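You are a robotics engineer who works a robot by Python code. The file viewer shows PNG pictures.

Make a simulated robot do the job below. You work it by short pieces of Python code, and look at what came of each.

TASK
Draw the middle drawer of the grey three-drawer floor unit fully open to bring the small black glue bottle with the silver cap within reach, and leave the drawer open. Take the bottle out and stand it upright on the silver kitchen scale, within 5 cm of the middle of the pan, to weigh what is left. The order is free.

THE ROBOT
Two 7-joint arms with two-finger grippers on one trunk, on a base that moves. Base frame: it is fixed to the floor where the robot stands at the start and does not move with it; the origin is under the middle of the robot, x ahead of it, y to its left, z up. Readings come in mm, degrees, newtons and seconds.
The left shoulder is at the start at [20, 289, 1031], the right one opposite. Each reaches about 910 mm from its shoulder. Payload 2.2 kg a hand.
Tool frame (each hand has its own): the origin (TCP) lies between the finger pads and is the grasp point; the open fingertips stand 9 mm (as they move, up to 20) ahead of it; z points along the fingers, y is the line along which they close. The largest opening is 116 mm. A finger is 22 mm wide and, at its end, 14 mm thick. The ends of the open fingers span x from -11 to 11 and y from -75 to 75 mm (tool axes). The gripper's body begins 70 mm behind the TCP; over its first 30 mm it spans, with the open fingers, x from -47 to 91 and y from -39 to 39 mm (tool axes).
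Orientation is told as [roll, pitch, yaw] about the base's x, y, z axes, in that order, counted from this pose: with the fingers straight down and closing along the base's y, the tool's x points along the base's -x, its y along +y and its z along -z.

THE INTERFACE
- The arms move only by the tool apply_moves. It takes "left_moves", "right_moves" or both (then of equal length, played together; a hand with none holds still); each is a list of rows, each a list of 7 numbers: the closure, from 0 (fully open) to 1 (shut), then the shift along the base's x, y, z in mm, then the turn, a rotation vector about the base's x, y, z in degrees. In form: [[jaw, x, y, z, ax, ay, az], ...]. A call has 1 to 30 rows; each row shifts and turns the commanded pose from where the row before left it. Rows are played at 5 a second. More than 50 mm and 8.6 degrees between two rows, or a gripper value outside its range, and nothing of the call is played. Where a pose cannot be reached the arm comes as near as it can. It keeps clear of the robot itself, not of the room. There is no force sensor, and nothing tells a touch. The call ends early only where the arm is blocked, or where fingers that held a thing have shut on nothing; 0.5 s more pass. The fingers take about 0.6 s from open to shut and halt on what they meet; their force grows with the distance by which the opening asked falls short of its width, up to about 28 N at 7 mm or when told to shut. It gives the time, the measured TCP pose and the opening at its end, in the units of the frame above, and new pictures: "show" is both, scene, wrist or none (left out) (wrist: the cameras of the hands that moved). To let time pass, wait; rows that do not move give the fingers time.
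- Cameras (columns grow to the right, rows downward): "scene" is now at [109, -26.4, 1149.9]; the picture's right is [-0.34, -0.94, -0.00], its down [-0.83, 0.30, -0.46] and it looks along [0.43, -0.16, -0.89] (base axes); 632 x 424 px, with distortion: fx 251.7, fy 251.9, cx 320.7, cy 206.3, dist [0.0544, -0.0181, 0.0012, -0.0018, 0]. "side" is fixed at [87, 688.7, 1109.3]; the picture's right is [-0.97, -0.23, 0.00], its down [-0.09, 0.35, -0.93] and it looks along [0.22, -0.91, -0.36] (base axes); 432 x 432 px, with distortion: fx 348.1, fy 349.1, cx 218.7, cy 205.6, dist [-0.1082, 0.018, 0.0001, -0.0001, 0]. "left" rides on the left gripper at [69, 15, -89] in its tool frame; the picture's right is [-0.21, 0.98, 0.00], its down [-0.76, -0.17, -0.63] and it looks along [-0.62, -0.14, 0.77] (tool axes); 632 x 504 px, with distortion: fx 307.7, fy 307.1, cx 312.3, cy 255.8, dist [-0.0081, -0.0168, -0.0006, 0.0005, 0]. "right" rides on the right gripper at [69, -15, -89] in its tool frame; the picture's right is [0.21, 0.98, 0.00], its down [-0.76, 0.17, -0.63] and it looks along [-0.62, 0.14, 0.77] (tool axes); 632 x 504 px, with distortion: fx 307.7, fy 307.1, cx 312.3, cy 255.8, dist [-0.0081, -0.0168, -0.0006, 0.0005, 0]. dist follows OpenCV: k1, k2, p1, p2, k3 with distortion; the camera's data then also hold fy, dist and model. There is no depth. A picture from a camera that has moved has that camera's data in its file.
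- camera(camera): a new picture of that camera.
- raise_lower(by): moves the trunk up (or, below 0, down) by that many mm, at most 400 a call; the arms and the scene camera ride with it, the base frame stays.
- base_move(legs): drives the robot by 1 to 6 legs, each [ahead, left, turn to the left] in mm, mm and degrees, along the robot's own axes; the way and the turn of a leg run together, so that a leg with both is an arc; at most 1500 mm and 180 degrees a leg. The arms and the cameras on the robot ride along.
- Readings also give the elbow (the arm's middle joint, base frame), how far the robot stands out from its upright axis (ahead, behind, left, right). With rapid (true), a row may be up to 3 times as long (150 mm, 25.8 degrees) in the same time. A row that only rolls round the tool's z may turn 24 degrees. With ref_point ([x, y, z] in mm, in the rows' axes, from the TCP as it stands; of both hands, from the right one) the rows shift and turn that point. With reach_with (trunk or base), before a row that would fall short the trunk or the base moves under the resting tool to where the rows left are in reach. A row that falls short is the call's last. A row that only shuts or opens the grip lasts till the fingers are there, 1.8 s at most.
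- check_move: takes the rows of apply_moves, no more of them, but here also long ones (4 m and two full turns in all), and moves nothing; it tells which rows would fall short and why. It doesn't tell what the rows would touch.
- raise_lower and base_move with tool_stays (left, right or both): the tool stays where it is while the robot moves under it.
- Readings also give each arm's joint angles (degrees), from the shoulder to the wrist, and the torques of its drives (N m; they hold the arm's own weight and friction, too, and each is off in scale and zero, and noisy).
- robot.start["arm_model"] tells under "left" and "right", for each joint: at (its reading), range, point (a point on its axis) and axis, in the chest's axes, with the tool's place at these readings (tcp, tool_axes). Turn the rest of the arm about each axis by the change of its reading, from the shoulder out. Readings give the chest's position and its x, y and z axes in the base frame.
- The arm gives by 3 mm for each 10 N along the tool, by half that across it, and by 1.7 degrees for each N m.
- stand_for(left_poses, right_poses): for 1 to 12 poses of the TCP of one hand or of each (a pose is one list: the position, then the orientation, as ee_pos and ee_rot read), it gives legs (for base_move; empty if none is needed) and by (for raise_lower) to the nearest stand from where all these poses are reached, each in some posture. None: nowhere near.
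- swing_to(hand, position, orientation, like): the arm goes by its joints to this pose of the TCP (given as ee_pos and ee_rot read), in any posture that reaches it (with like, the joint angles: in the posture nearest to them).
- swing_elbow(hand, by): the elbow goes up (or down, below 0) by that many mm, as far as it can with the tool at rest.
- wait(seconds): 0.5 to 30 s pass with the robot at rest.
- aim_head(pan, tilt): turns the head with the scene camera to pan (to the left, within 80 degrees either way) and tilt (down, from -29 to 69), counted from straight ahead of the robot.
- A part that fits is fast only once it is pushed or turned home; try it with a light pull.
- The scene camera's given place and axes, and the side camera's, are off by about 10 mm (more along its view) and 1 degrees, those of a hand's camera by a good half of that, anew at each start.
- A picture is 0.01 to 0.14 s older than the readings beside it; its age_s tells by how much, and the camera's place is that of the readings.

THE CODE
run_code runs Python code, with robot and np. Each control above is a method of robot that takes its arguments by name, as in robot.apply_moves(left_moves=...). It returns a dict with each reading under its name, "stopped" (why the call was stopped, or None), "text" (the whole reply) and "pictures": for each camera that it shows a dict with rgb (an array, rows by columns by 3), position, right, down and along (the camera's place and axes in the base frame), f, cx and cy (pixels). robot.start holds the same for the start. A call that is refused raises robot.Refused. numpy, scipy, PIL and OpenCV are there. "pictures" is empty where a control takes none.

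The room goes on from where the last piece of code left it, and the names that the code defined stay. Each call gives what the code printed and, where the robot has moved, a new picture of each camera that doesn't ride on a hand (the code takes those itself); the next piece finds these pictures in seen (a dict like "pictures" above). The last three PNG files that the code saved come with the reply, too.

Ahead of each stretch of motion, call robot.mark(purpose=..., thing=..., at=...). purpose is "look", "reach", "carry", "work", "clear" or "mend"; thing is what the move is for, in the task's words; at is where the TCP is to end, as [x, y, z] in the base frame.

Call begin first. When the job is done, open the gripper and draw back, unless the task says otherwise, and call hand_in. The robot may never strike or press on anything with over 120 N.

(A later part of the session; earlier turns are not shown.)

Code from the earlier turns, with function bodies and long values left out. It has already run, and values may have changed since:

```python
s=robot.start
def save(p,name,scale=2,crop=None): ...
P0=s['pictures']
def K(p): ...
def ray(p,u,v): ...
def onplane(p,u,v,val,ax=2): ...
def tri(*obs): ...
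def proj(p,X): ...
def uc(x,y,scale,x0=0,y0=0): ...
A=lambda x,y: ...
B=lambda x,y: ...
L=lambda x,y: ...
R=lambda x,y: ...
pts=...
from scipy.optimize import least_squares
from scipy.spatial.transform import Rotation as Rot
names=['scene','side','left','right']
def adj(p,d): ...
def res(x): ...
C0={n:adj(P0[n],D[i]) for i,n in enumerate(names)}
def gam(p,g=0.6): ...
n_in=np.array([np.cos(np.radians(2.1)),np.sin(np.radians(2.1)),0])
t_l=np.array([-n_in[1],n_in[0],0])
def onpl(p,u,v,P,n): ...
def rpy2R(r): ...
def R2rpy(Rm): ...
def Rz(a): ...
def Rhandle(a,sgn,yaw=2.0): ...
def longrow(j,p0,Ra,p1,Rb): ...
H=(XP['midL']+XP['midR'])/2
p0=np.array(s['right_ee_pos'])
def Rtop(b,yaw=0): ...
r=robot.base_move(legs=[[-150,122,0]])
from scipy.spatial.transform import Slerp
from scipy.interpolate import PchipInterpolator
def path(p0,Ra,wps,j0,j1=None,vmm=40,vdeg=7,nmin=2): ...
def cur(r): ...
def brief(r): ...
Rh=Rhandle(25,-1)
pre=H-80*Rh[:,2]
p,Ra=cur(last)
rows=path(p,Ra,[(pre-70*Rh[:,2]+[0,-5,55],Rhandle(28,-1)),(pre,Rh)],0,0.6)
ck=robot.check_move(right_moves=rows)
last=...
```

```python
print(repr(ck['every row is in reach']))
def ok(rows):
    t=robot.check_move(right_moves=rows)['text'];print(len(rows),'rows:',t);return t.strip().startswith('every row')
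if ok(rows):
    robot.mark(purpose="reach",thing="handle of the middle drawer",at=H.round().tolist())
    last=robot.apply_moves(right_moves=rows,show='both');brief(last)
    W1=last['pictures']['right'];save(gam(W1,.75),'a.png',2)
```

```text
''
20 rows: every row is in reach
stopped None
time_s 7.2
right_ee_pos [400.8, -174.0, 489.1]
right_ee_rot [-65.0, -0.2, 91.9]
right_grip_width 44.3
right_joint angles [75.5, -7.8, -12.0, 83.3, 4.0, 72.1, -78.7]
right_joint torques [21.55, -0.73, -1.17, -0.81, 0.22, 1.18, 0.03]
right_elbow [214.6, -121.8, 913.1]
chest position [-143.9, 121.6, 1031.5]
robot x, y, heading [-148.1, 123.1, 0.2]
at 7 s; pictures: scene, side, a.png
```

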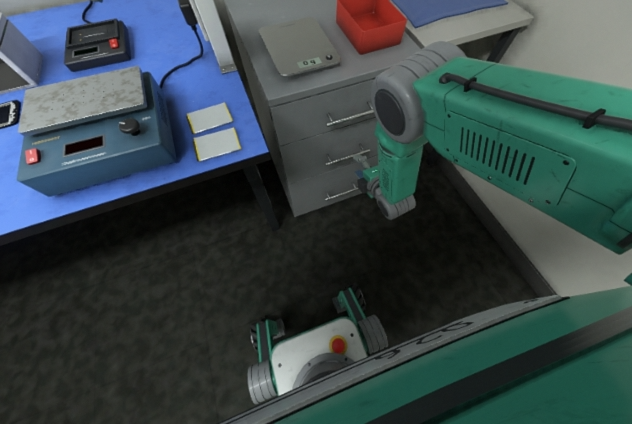

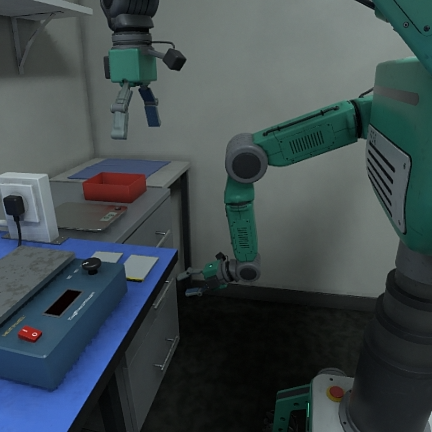

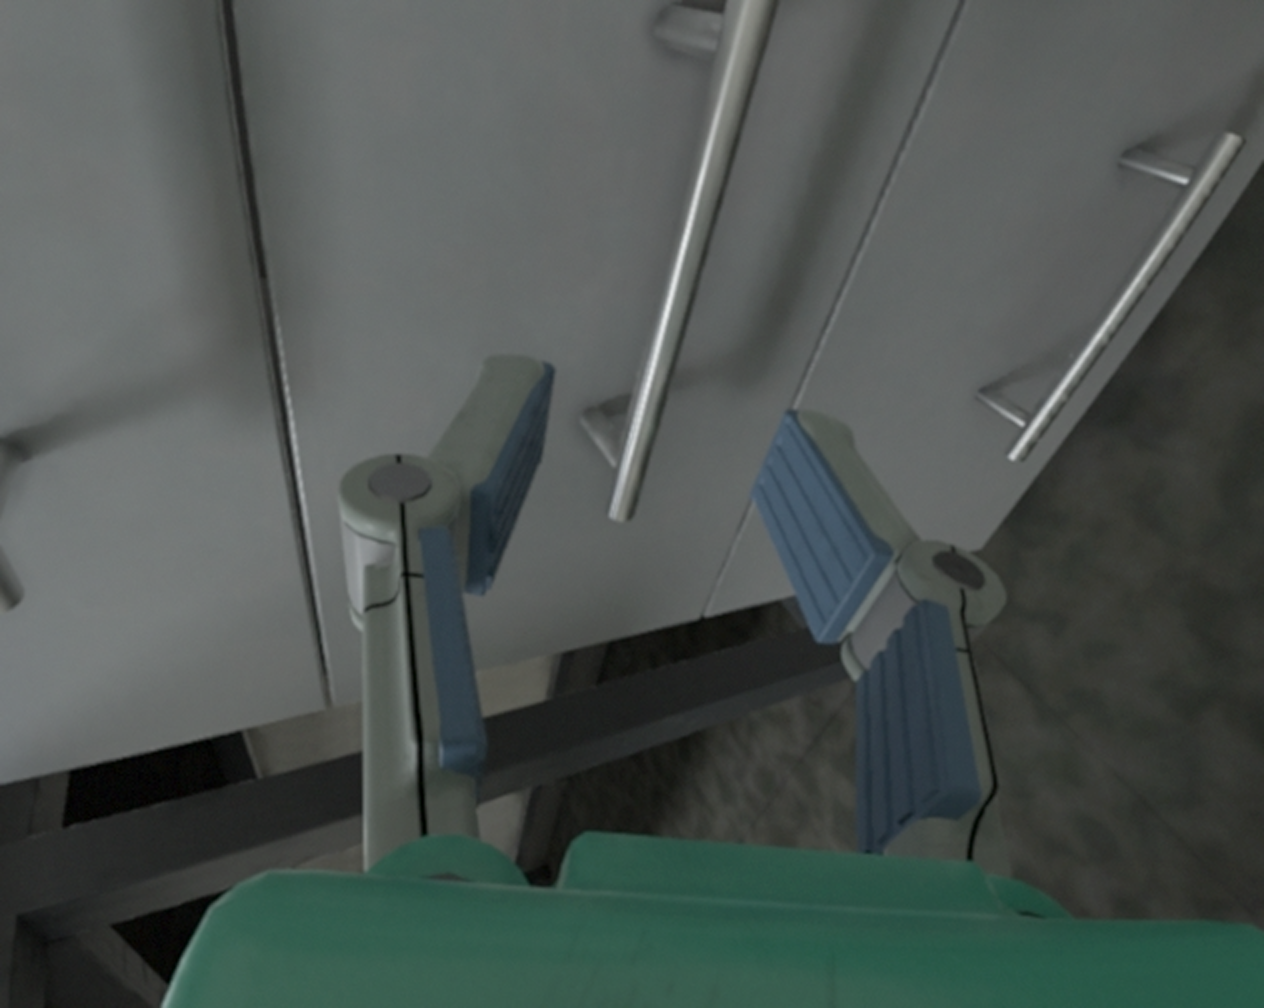

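```python
S1=seen['scene']
def adjc(p,d):
    # mount error in the camera's own axes
    M=np.stack([p['right'],p['down'],p['along']],1)
    return adj(p,np.r_[M@d[:3],M@d[3:]])
Wp=lambda x,y:(W1,)+uc(x,y,2)
pts2={k:list(v) for k,v in pts.items()}
pts2['midL'].append(Wp(620,517));pts2['botL'].append(Wp(1014,458));pts2['botR'].append(Wp(1235,139));pts2['topL'].append(Wp(12,602))
pts2['midpostL']=[Wp(592,418),L(481,141),R(860,317),A(547,797)]
pts2['midpostR']=[Wp(668,27),L(357,179),R(742,296),A(693,747)]
pts2['botpostL']=[Wp(983,395),L(517,105),R(804,243),A(561,920)]
pts2['botpostR']=[Wp(1126,158),R(713,229),A(678,877)]
cam_of={id(P0[n]):i for i,n in enumerate(names)};cam_of[id(W1)]=3
def bundle(pts,fixed=[]):
    X0=np.array([tri(*v)[0] for v in pts.values()])
    def res(x):
        D=x[:24].reshape(4,6);X=x[24:].reshape(-1,3);r=[];cams={}
        def cam(p):
            if id(p) not in cams: cams[id(p)]=adjc(p,D[cam_of[id(p)]])
            return cams[id(p)]
        for j,v in enumerate(pts.values()):
            for p,u,w in v: r+=list((proj(cam(p),X[j])[0]-[u,w])/0.8)
        for Xf,(p,u,w),sg in fixed: r+=list((proj(cam(p),Xf)[0]-[u,w])/sg)
        sg=np.array([[6,6,10]+[.7]*3]*2+[[3.5,3.5,6]+[.4]*3]*2)
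        return np.r_[r,(D/sg).ravel()]
    o=least_squares(res,np.r_[np.zeros(24),X0.ravel()],loss='soft_l1')
    return o.x[:24].reshape(4,6),dict(zip(pts,o.x[24:].reshape(-1,3).round(1))),o.cost
Dc,X2,c=bundle(pts2);print(Dc.round(2),c)
for k in X2:print(k,X2[k])
p,Ra=cur(last)
Wc=adjc(W1,Dc[3])
for y in (-22.1,22.1):
    for x in (11,-11):
        print(x,y,[(proj(w,p+Ra@[x,y,19])[0]*2+.5).round() for w in (W1,Wc)])
H2=(X2['midL']+X2['midR'])/2
print(H2,Ra.T@(H2-p))
for xy in [(703,200),(688,200),(722,200)]:
    print(Ra.T@(onpl(Wc,*uc(*xy,2),H2,n_in)-p))
```

```text
[[ -3.03 -12.32   2.21   0.31  -0.65  -0.16]
 [  0.14   3.28  -1.21   0.22  -0.15   0.38]
 [  2.24   0.92   1.33  -0.77   0.21  -0.06]
 [ -9.49   0.29  -6.37  -0.09  -0.09   0.37]] 29.547997636583055
top FR [ 527.8 -400.   723.8]
top FL [509.8  49.1 722.3]
top BL [1016.2   66.1  733.2]
midL [477.8 -92.7 447.6]
midR [ 482.6 -262.3  449.7]
botL [478.7 -94.  192.3]
botR [ 484.8 -261.7  191.6]
topL [478.  -92.6 628.7]
topR [ 482.  -262.3  631.5]
btn [ 585.7 -138.1  744.5]
floorR [ 532.6 -400.9   44.8]
floorL [513.9  45.   50.3]
redFLtop [ 594.3 -230.6  783.7]
redFRtop [ 599.2 -356.8  784.2]
midpostL [ 514.7 -112.7  448.2]
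midpostR [ 518.1 -240.9  450.4]
botpostL [ 514.  -112.5  194.3]
botpostR [ 517.5 -241.1  201.8]
11 -22.1 [array([530., 384.]), array([582., 388.])]
-11 -22.1 [array([518., 474.]), array([565., 474.])]
11 22.1 [array([747., 426.]), array([786., 427.])]
-11 22.1 [array([714., 508.]), array([751., 506.])]
[ 480.2  -177.5   448.65] [ 6.27175642  3.15213231 88.90186518]
[36.49196313  3.15101135 89.00959361]
[36.07577941 -1.11294935 87.03590916]
[37.11292258  8.68596524 91.56863538]
at 7 s; pictures: none, as the robot has not moved
```

```python
save(gam(W1,.75),'a.png',5,(220,160,460,340))
pS,RS=cur(s)
fx=[(p+Ra@[11,-22.1,19],Wp(552,364),3),(p+Ra@[-11,-22.1,19],Wp(541,460),3),(p+Ra@[11,22.1,19],Wp(789,411),3),(p+Ra@[-11,22.1,19],Wp(752,490),3),
    (pS+RS@[11,57.2,9],R(1000,474),3),(pS+RS@[-11,57.2,9],R(941,551),3),(pS+RS@[11,-57.2,9],R(303,344),3),(pS+RS@[-11,-57.2,9],R(316,450),3)]
for X,(pp,u,v),_ in fx: print(proj(pp,X)[0].round(1),u,v)
Dc,X2,c=bundle(pts2,fx);print(Dc.round(2),c)
for X,(pp,u,v),_ in fx: print(proj(adjc(pp,Dc[3]),X)[0].round(1),u,v)
for k in X2:print(k,X2[k])
H2=(X2['midL']+X2['midR'])/2
print(H2,Ra.T@(H2-p))
```

```text
[264.9 191.5] 275.75 181.75
[258.6 236.6] 270.25 229.75
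[373.4 213. ] 394.25 205.25
[356.8 254. ] 375.75 244.75
[459.7 238.6] 499.75 236.75
[434.4 278.2] 470.25 275.25
[157.9 181.9] 151.25 171.75
[163.4 232.8] 157.75 224.75
[[-10.9  -14.11  16.52   0.07  -1.03  -0.1 ]
 [ -3.39   8.11  -1.22  -0.3   -0.57   0.26]
 [ 10.     0.66  16.21  -0.57   0.58   0.1 ]
 [ -6.46   0.68  14.1    0.     0.29   0.66]] 47.35495757089933
[275.  181.3] 275.75 181.75
[267.2 233.1] 270.25 229.75
[396.8 204.8] 394.25 205.25
[376.1 251.4] 375.75 244.75
[494.9 232.4] 499.75 236.75
[463.2 277.2] 470.25 275.25
[153. 170.] 151.25 171.75
[160.1 229.4] 157.75 224.75
top FR [ 538.5 -391.5  708.5]
top FL [520.1  57.8 709.1]
top BL [1029.3   75.9  718.4]
midL [487.3 -82.2 435.3]
midR [ 492.5 -251.8  435.4]
botL [488.  -81.8 178.1]
botR [ 494.3 -250.2  176. ]
topL [488.3 -82.4 614.4]
topR [ 492.4 -253.3  617.2]
btn [ 596.3 -129.9  730.6]
floorR [ 541.9 -387.1   28.5]
floorL [522.4  58.7  38. ]
redFLtop [ 605.1 -222.7  769. ]
redFRtop [ 610.  -348.8  768.8]
midpostL [ 524.2 -101.9  435.5]
midpostR [ 527.8 -229.   437.5]
botpostL [ 523.3 -100.3  179.6]
botpostR [ 526.4 -229.6  188. ]
[ 489.9  -167.    435.35] [ -3.85437798  10.99386541 103.63952525]
at 7 s; pictures: a.png
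```

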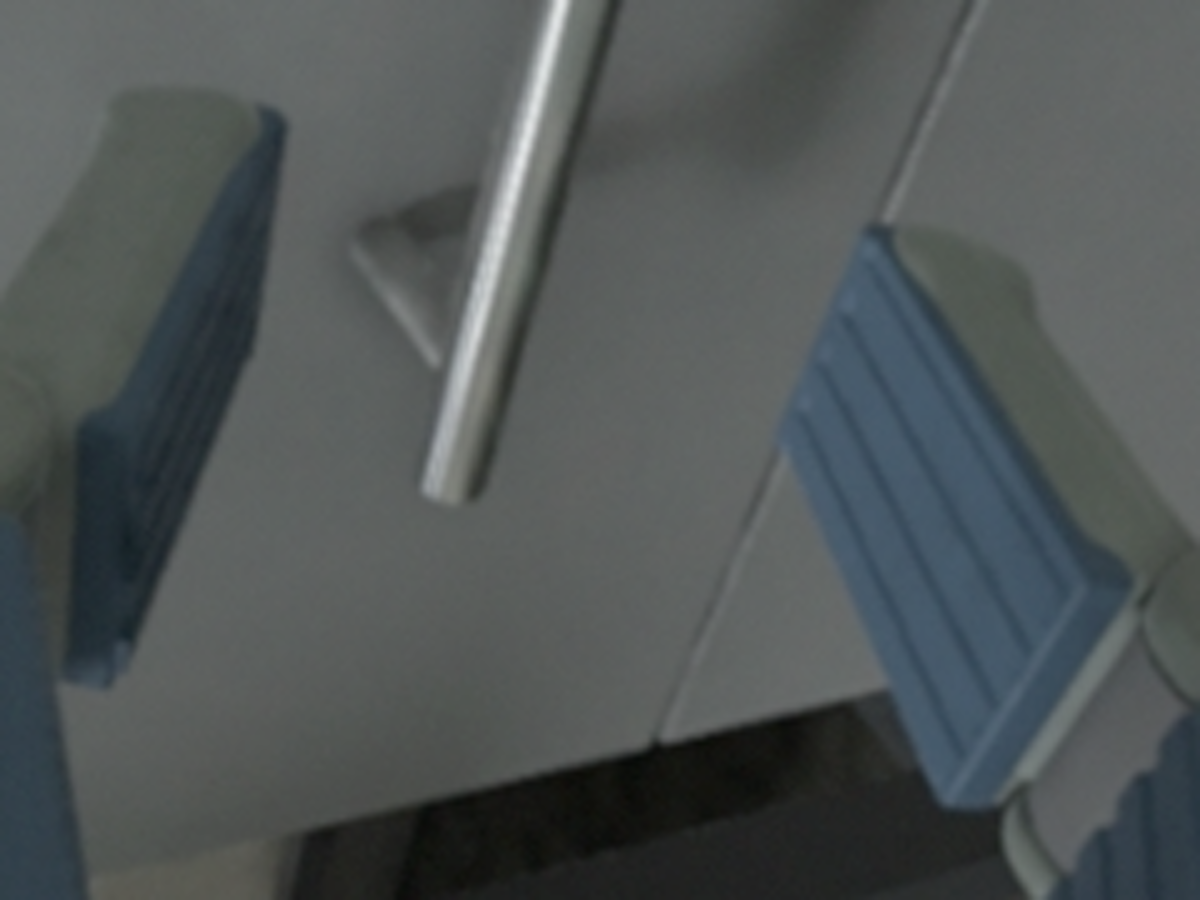

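```python
g=p+Ra@[0,8,86]
rows=path(p,Ra,[(g,Ra)],0.6,0.6,vmm=25)
robot.mark(purpose="reach",thing="handle of the middle drawer",at=g.round().tolist())
last=robot.apply_moves(right_moves=rows,show='wrist');brief(last)
W2=last['pictures']['right'];save(gam(W2,.75),'a.png',2)
```

```text
stopped None
time_s 8.8
right_ee_pos [473.0, -173.4, 443.9]
right_ee_rot [-65.0, -0.2, 91.9]
right_grip_width 44.3
right_joint angles [66.1, -5.2, -13.1, 57.1, 4.0, 55.5, -79.8]
right_joint torques [23.28, -0.23, -1.01, -2.94, 0.2, 1.3, -0.01]
right_elbow [191.2, -139.6, 858.4]
chest position [-143.7, 121.4, 1031.5]
robot x, y, heading [-148.1, 123.1, 0.2]
at 9 s; pictures: scene, side, a.png
```

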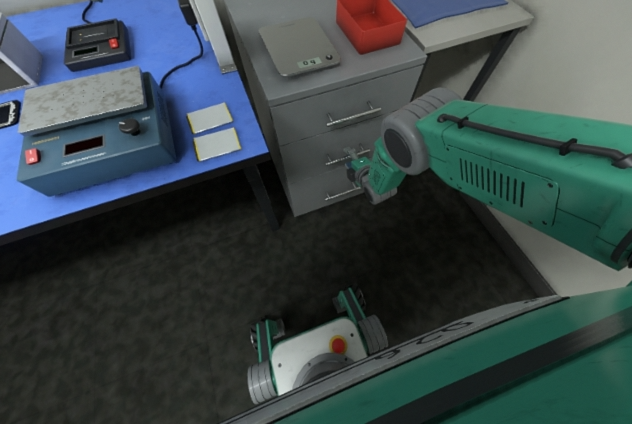

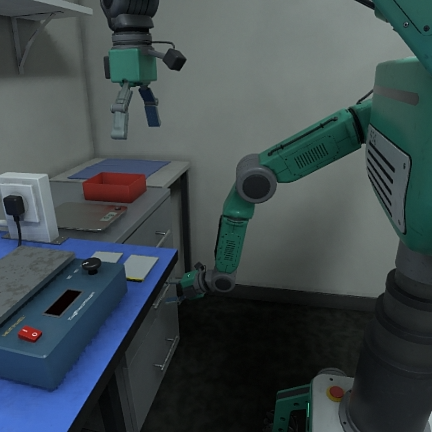

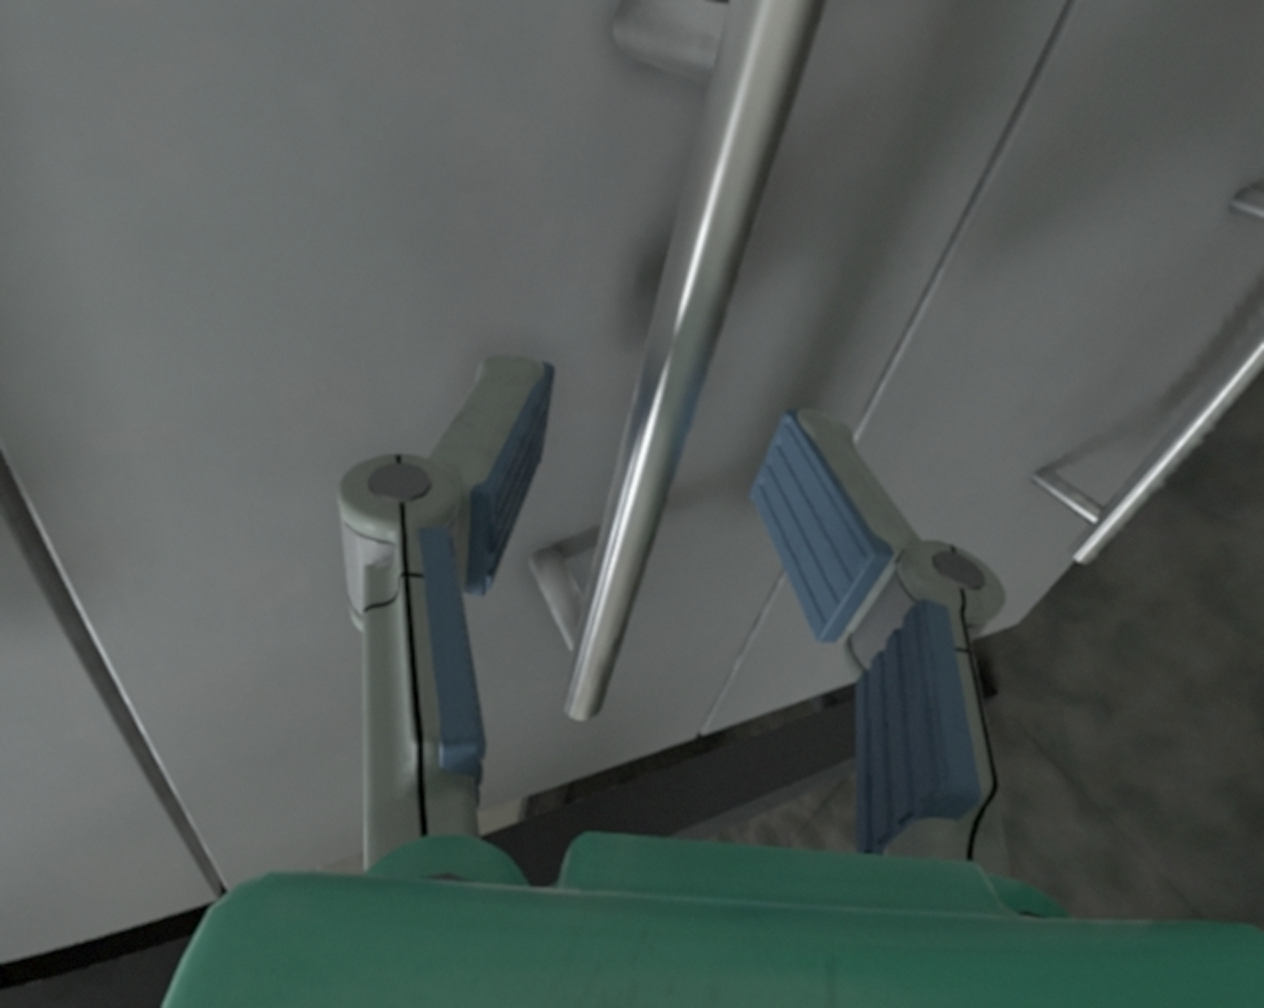

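```python
W2p=lambda x,y:(W2,)+uc(x,y,2)
p2,R2=cur(last)
for nm,a,b in [('midL',Wp(620,516),W2p(581,712)),('postL',Wp(592,418),W2p(547,560)),('postR',Wp(668,27),W2p(632,22)),('botL',Wp(1014,458),W2p(1082,560))]:
    X,e=tri(a,b);print(nm,X,e,(R2.T@(X-p2)).round(1))
def pair(a,b,gap):
    o,d1=ray(*a);o,d2=ray(*b)
    t=np.linalg.lstsq(np.stack([-d1,d2],1),R2[:,1]*gap,rcond=None)[0]
    return (R2.T@(o+t[0]*d1-p2)).round(1),(R2.T@(o+t[1]*d2-p2)).round(1)
print('tip near',pair(W2p(553,367),W2p(787,413),44.3))
print('tip far',pair(W2p(542,460),W2p(752,490),44.3))
print('heel far',pair(W2p(488,588),W2p(820,640),44.3))
print('heel near',pair(W2p(491,488),W2p(877,556),44.3))
```

```text
midL [475.3 -93.9 436.5] [1.0, 1.0] [-79.4   4.9   7.7]
postL [ 519.7 -108.   433.2] [1.0, 1.0] [-63.8 -10.7  48.9]
postR [ 543.4 -239.2  426.6] [0.6, 0.6] [ 68.2 -13.4  69. ]
botL [475.3 -98.7 189.2] [1.1, 1.1] [-73.7 229.1 112.1]
tip near (array([ 18.5, -16.8,  12.8]), array([18.8, 27.5, 12.9]))
tip far (array([ -2.7, -16. ,  14. ]), array([-1.3, 28.3, 15. ]))
heel far (array([ 11.4, -19.5, -35.3]), array([ 11.2,  24.8, -35.5]))
heel near (array([ 28.3, -20.3, -36.6]), array([ 28.1,  24. , -36.7]))
at 9 s; pictures: none, as the robot has not moved
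```

```python
d=R2[:,2]
rows=[[0.66]+(d*7).tolist()+[0,0,0],[0.74]+(d*6).tolist()+[0,0,0],[1,0,0,0,0,0,0]]
robot.mark(purpose="reach",thing="handle of the middle drawer",at=(p2+13*d).round().tolist())
last=robot.apply_moves(right_moves=rows,show='wrist');brief(last)
W3=last['pictures']['right'];save(gam(W3,.75),'a.png',2);G0=last
ok([[1]+list(-n_in*40)+[0,0,0]]*12)
```

```text
stopped None
time_s 10.3
right_ee_pos [485.9, -173.1, 440.5]
right_ee_rot [-64.8, -0.3, 92.1]
right_grip_width 0.0
right_joint angles [64.6, -4.7, -13.3, 52.4, 3.8, 52.2, -79.8]
right_joint torques [22.13, -0.13, -1.15, -3.09, 0.28, 1.1, 0.03]
right_elbow [188.3, -142.7, 847.6]
chest position [-143.8, 121.5, 1031.5]
robot x, y, heading [-148.1, 123.1, 0.2]
12 rows: every row is in reach
at 10 s; pictures: scene, side, a.png
```

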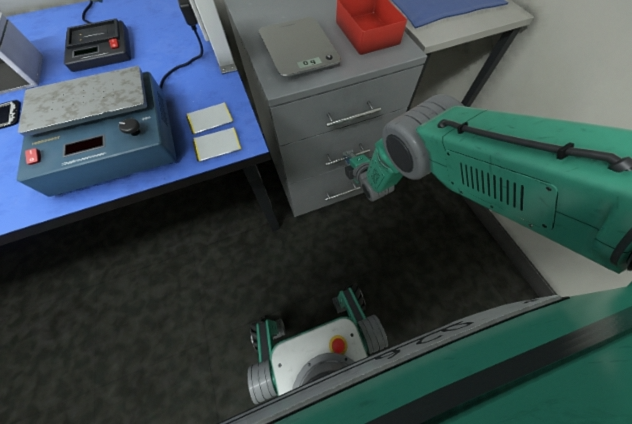

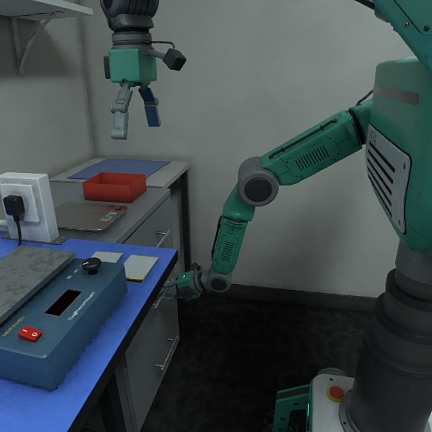

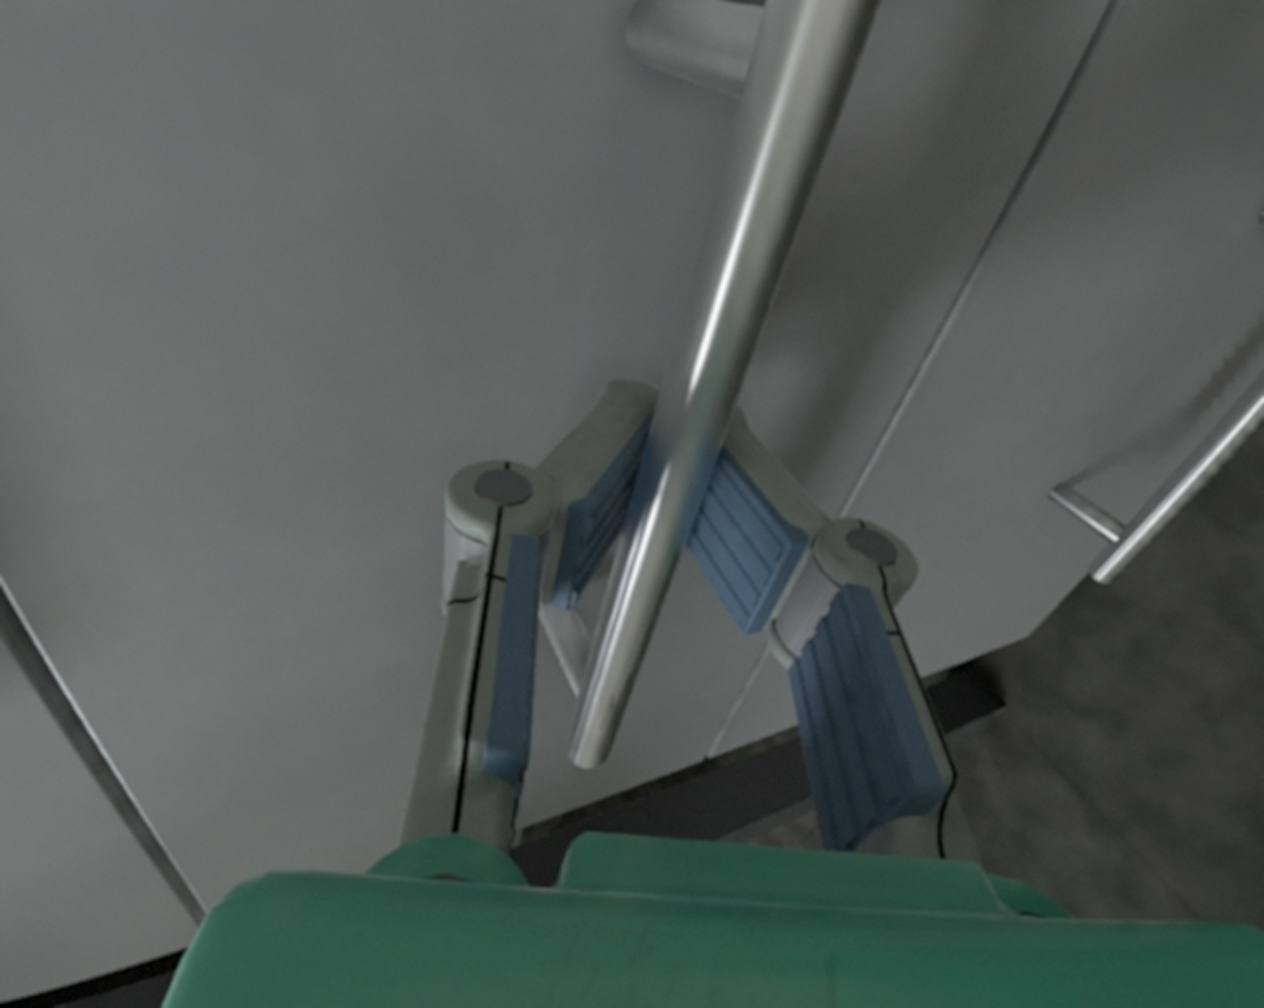

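```python
steps=[3,7,12,17,21]+[24]*6+[21,17,12,7,3]
pG,RG=cur(G0)
robot.mark(purpose="work",thing="middle drawer",at=(pG-n_in*sum(steps)).round().tolist())
last=robot.apply_moves(right_moves=[[1]+(-n_in*k).tolist()+[0,0,0] for k in steps],show='both');brief(last)
pulled=sum(steps);print(pulled,(cur(last)[0]-pG)@np.stack([n_in,t_l,[0,0,1]],1))
W4=last['pictures']['right'];save(gam(W4,.75),'a.png',2)
save(gam(last['pictures']['scene'],.7),'b.png',4,(230,50,480,300))
LW=robot.camera(camera='left')['pictures']['left'];save(gam(LW,.7),'c.png',2)
```

```text
stopped None
time_s 13.8
right_ee_pos [222.4, -182.2, 439.6]
right_ee_rot [-65.0, -0.1, 92.1]
right_grip_width 0.0
right_joint angles [61.1, -7.4, -11.3, 93.1, 6.4, 96.1, -79.3]
right_joint torques [13.83, -2.02, 0.3, 3.31, -0.17, 1.61, 0.07]
right_elbow [176.1, -123.9, 829.9]
chest position [-143.7, 120.0, 1030.0]
robot x, y, heading [-148.1, 123.1, 0.2]
264 [-263.65648951    0.56172886   -0.9       ]
at 14 s; pictures: scene, side, a.png, b.png, c.png
```

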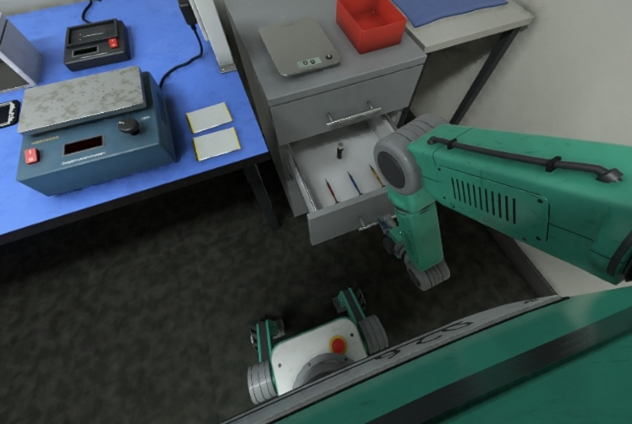

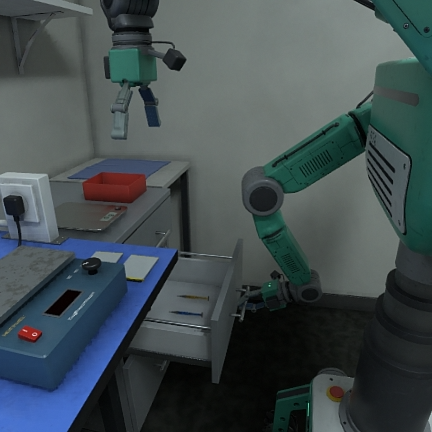

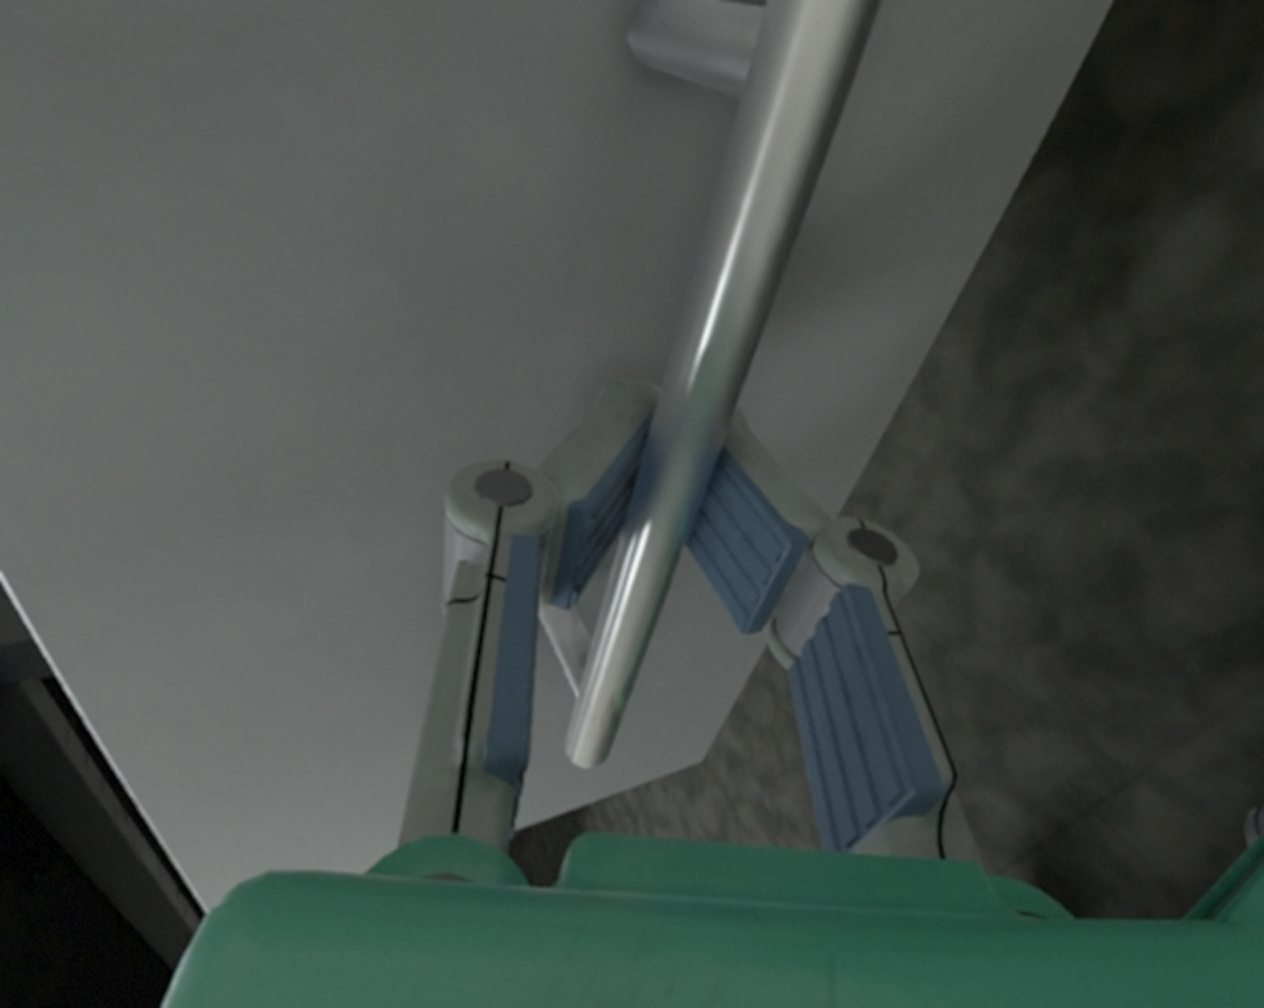

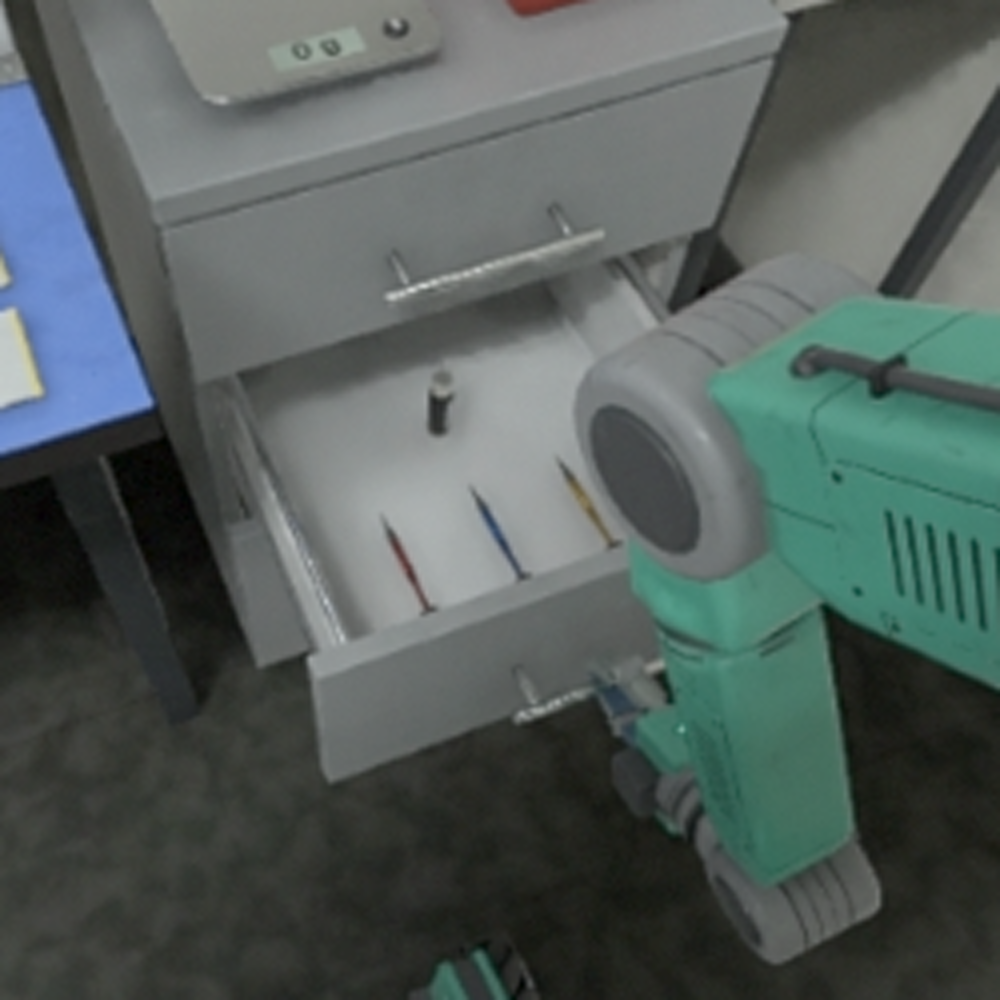

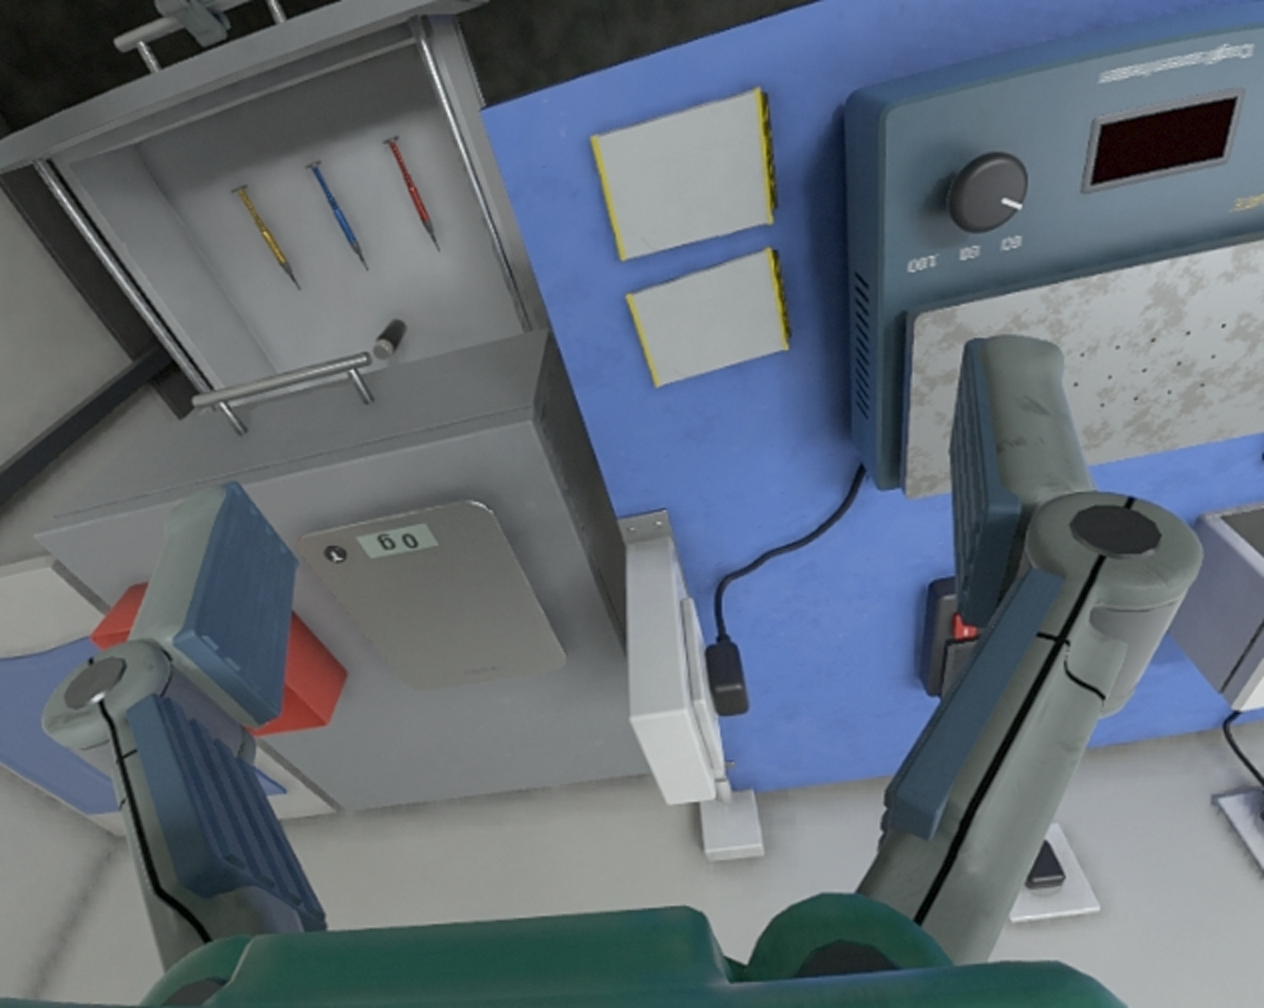

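```python
robot.mark(purpose="work",thing="middle drawer",at=(pG-n_in*400).round().tolist())
Bm=np.stack([n_in,t_l,[0,0,1]],1)
while pulled<450:
    last=robot.apply_moves(right_moves=[[1]+(-n_in*9).tolist()+[0,0,0]]*2);pulled+=18
    e=(cur(last)[0]-pG)@Bm
    print(pulled,e.round(1),round(pulled+e[0],1),last['right_grip_width'],last['right_joint torques'],last['stopped'])
    if pulled+e[0]>2.5 or last['stopped'] or last['right_grip_width']>1: break
brief(last)
W5=robot.camera(camera='right')['pictures']['right'];save(gam(W5,.75),'a.png',2)
LW=robot.camera(camera='left')['pictures']['left'];save(gam(LW,.7),'c.png',2)
```

```text
282 [-2.796e+02  2.000e-01 -1.100e+00] 2.4 0.0 [14.82, -0.8, -0.23, 3.23, 0.02, 2.13, 0.11] None
300 [-297.4    0.5   -1.3] 2.6 0.0 [12.94, -1.86, 0.48, 3.64, -0.36, 1.7, 0.05] None
stopped None
time_s 15.4
right_ee_pos [188.7, -183.5, 439.2]
right_ee_rot [-65.0, -0.1, 92.1]
right_grip_width 0.0
right_joint angles [58.5, -6.7, -10.5, 95.3, 6.2, 101.0, -80.0]
right_joint torques [12.94, -1.86, 0.48, 3.64, -0.36, 1.7, 0.05]
right_elbow [166.3, -127.5, 815.0]
chest position [-143.9, 119.9, 1030.4]
robot x, y, heading [-148.1, 123.1, 0.2]
at 15 s; pictures: scene, side, a.png, c.png
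```

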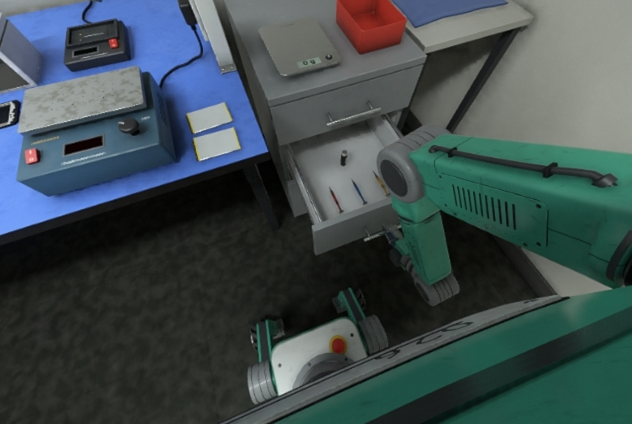

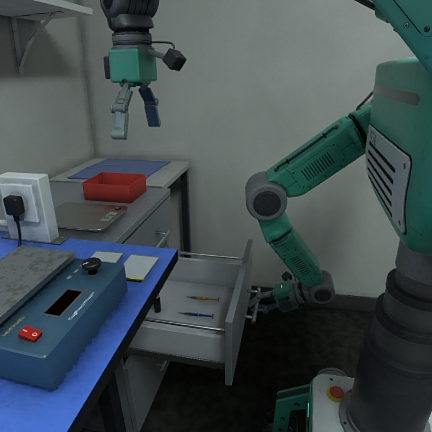

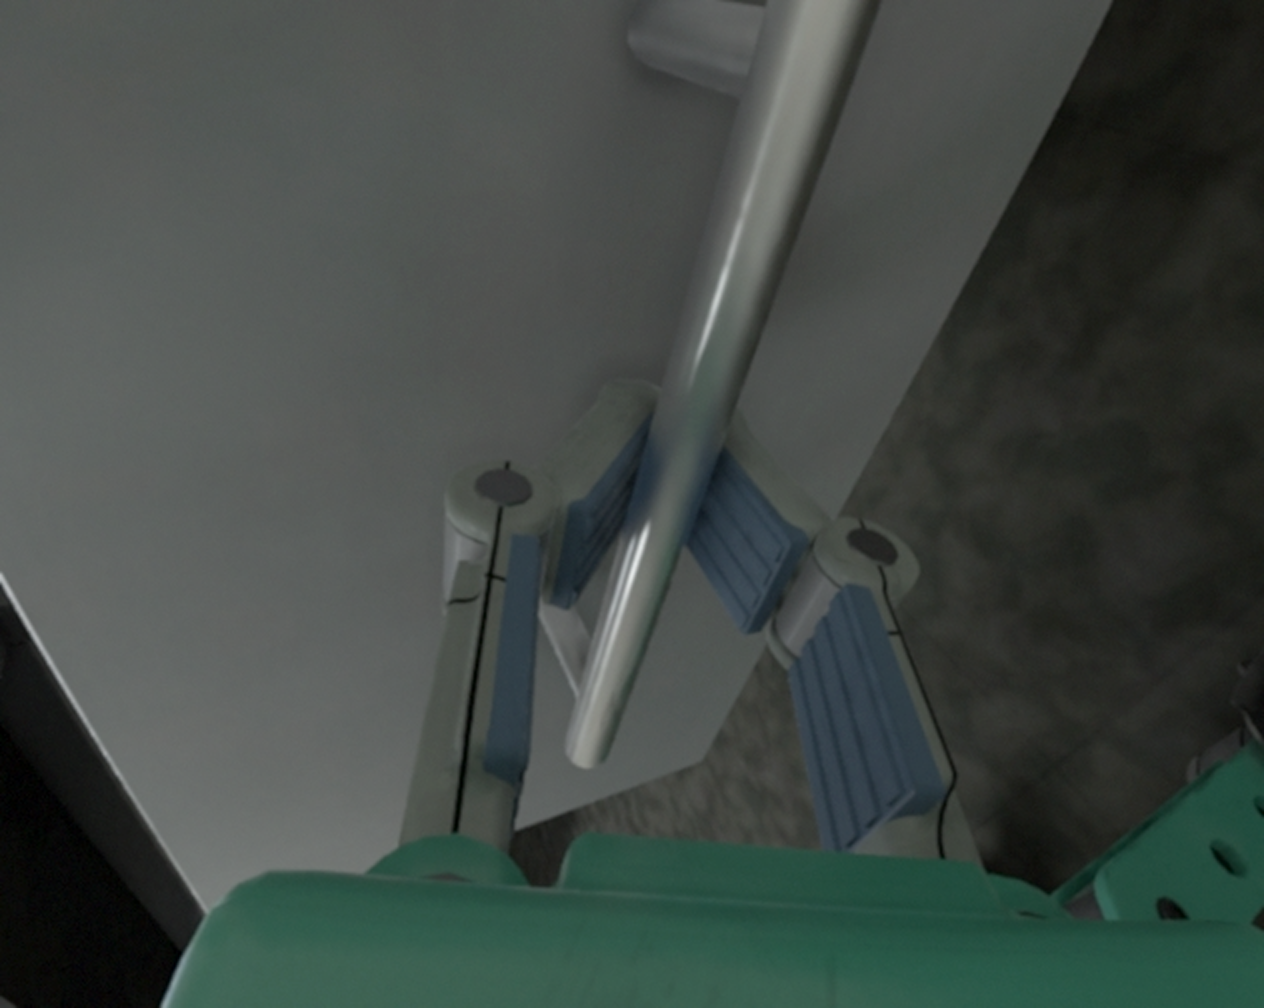

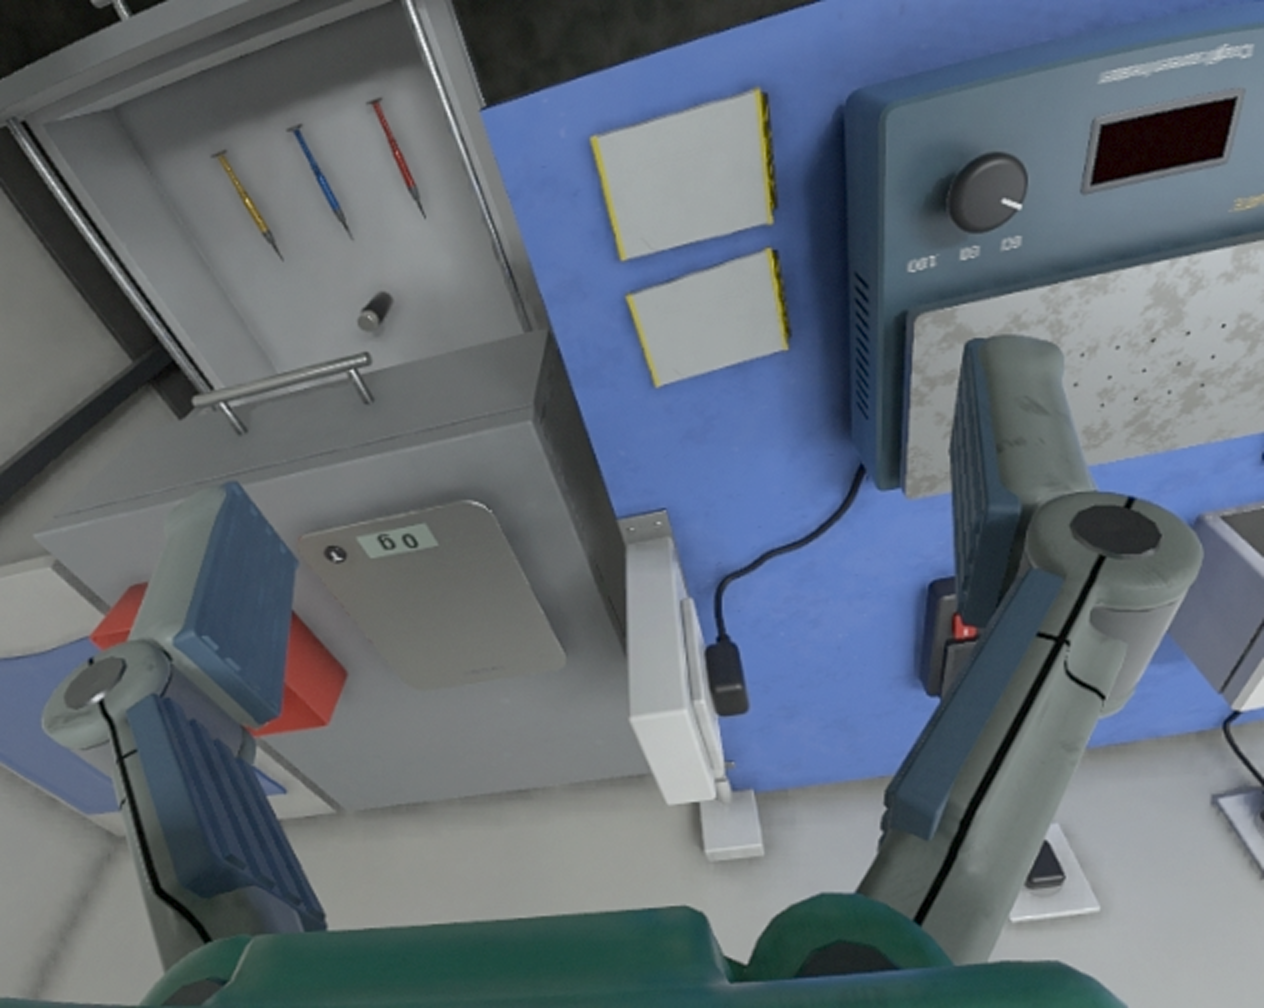

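```python
while pulled<455:
    last=robot.apply_moves(right_moves=[[1]+(-n_in*9).tolist()+[0,0,0]]*2);pulled+=18
    e=(cur(last)[0]-pG)@Bm
    print(pulled,e.round(1).tolist(),round(pulled+e[0],1),last['right_grip_width'],last['right_joint torques'],last['right_joint angles'][5],last['stopped'])
    if pulled+e[0]>5 or last['stopped'] or last['right_grip_width']>1: break
brief(last)
W5=robot.camera(camera='right')['pictures']['right'];save(gam(W5,.75),'a.png',2)
LW=robot.camera(camera='left')['pictures']['left'];save(gam(LW,.7),'c.png',2)
```

```text
318 [-315.7, 0.1, 0.0] 2.3 0.0 [11.35, -0.69, 0.08, 4.33, -0.2, 0.91, 0.05] 103.4 None
336 [-334.0, 0.3, -0.8] 2.0 0.0 [11.09, -2.4, 1.0, 4.27, -0.7, 1.52, 0.06] 105.8 None
354 [-353.0, 0.5, -0.8] 1.0 0.0 [11.48, -1.54, 0.45, 4.7, -0.31, 2.4, 0.08] 108.1 None
372 [-369.5, 0.0, -1.1] 2.5 0.0 [9.87, -3.85, 2.03, 4.63, -1.1, 1.83, 0.02] 110.2 None
390 [-389.0, -0.9, -0.7] 1.0 0.0 [9.73, -3.33, 1.58, 4.87, -0.88, 1.66, -0.02] 112.7 None
408 [-406.8, 0.7, -0.9] 1.2 0.0 [9.3, -4.33, 2.09, 5.28, -1.11, 2.51, 0.01] 114.8 None
426 [-424.3, 0.3, -0.2] 1.7 0.0 [8.48, -4.89, 1.66, 5.67, -0.47, 2.63, 0.01] 115.1 None
444 [-424.5, 1.1, -0.9] 19.5 0.0 [-7.1, -4.06, 4.77, 12.69, -0.76, 0.84, -0.04] 114.2 None
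stopped None
time_s 21.8
right_ee_pos [61.6, -187.6, 439.6]
right_ee_rot [-65.3, -0.1, 92.1]
right_grip_width 0.0
right_joint angles [42.9, -16.4, -20.8, 98.7, 22.8, 114.2, -67.0]
right_joint torques [-7.1, -4.06, 4.77, 12.69, -0.76, 0.84, -0.04]
right_elbow [92.3, -75.0, 754.0]
chest position [-142.2, 119.7, 1030.6]
robot x, y, heading [-147.8, 123.1, 0.3]
at 22 s; pictures: scene, side, a.png, c.png
```

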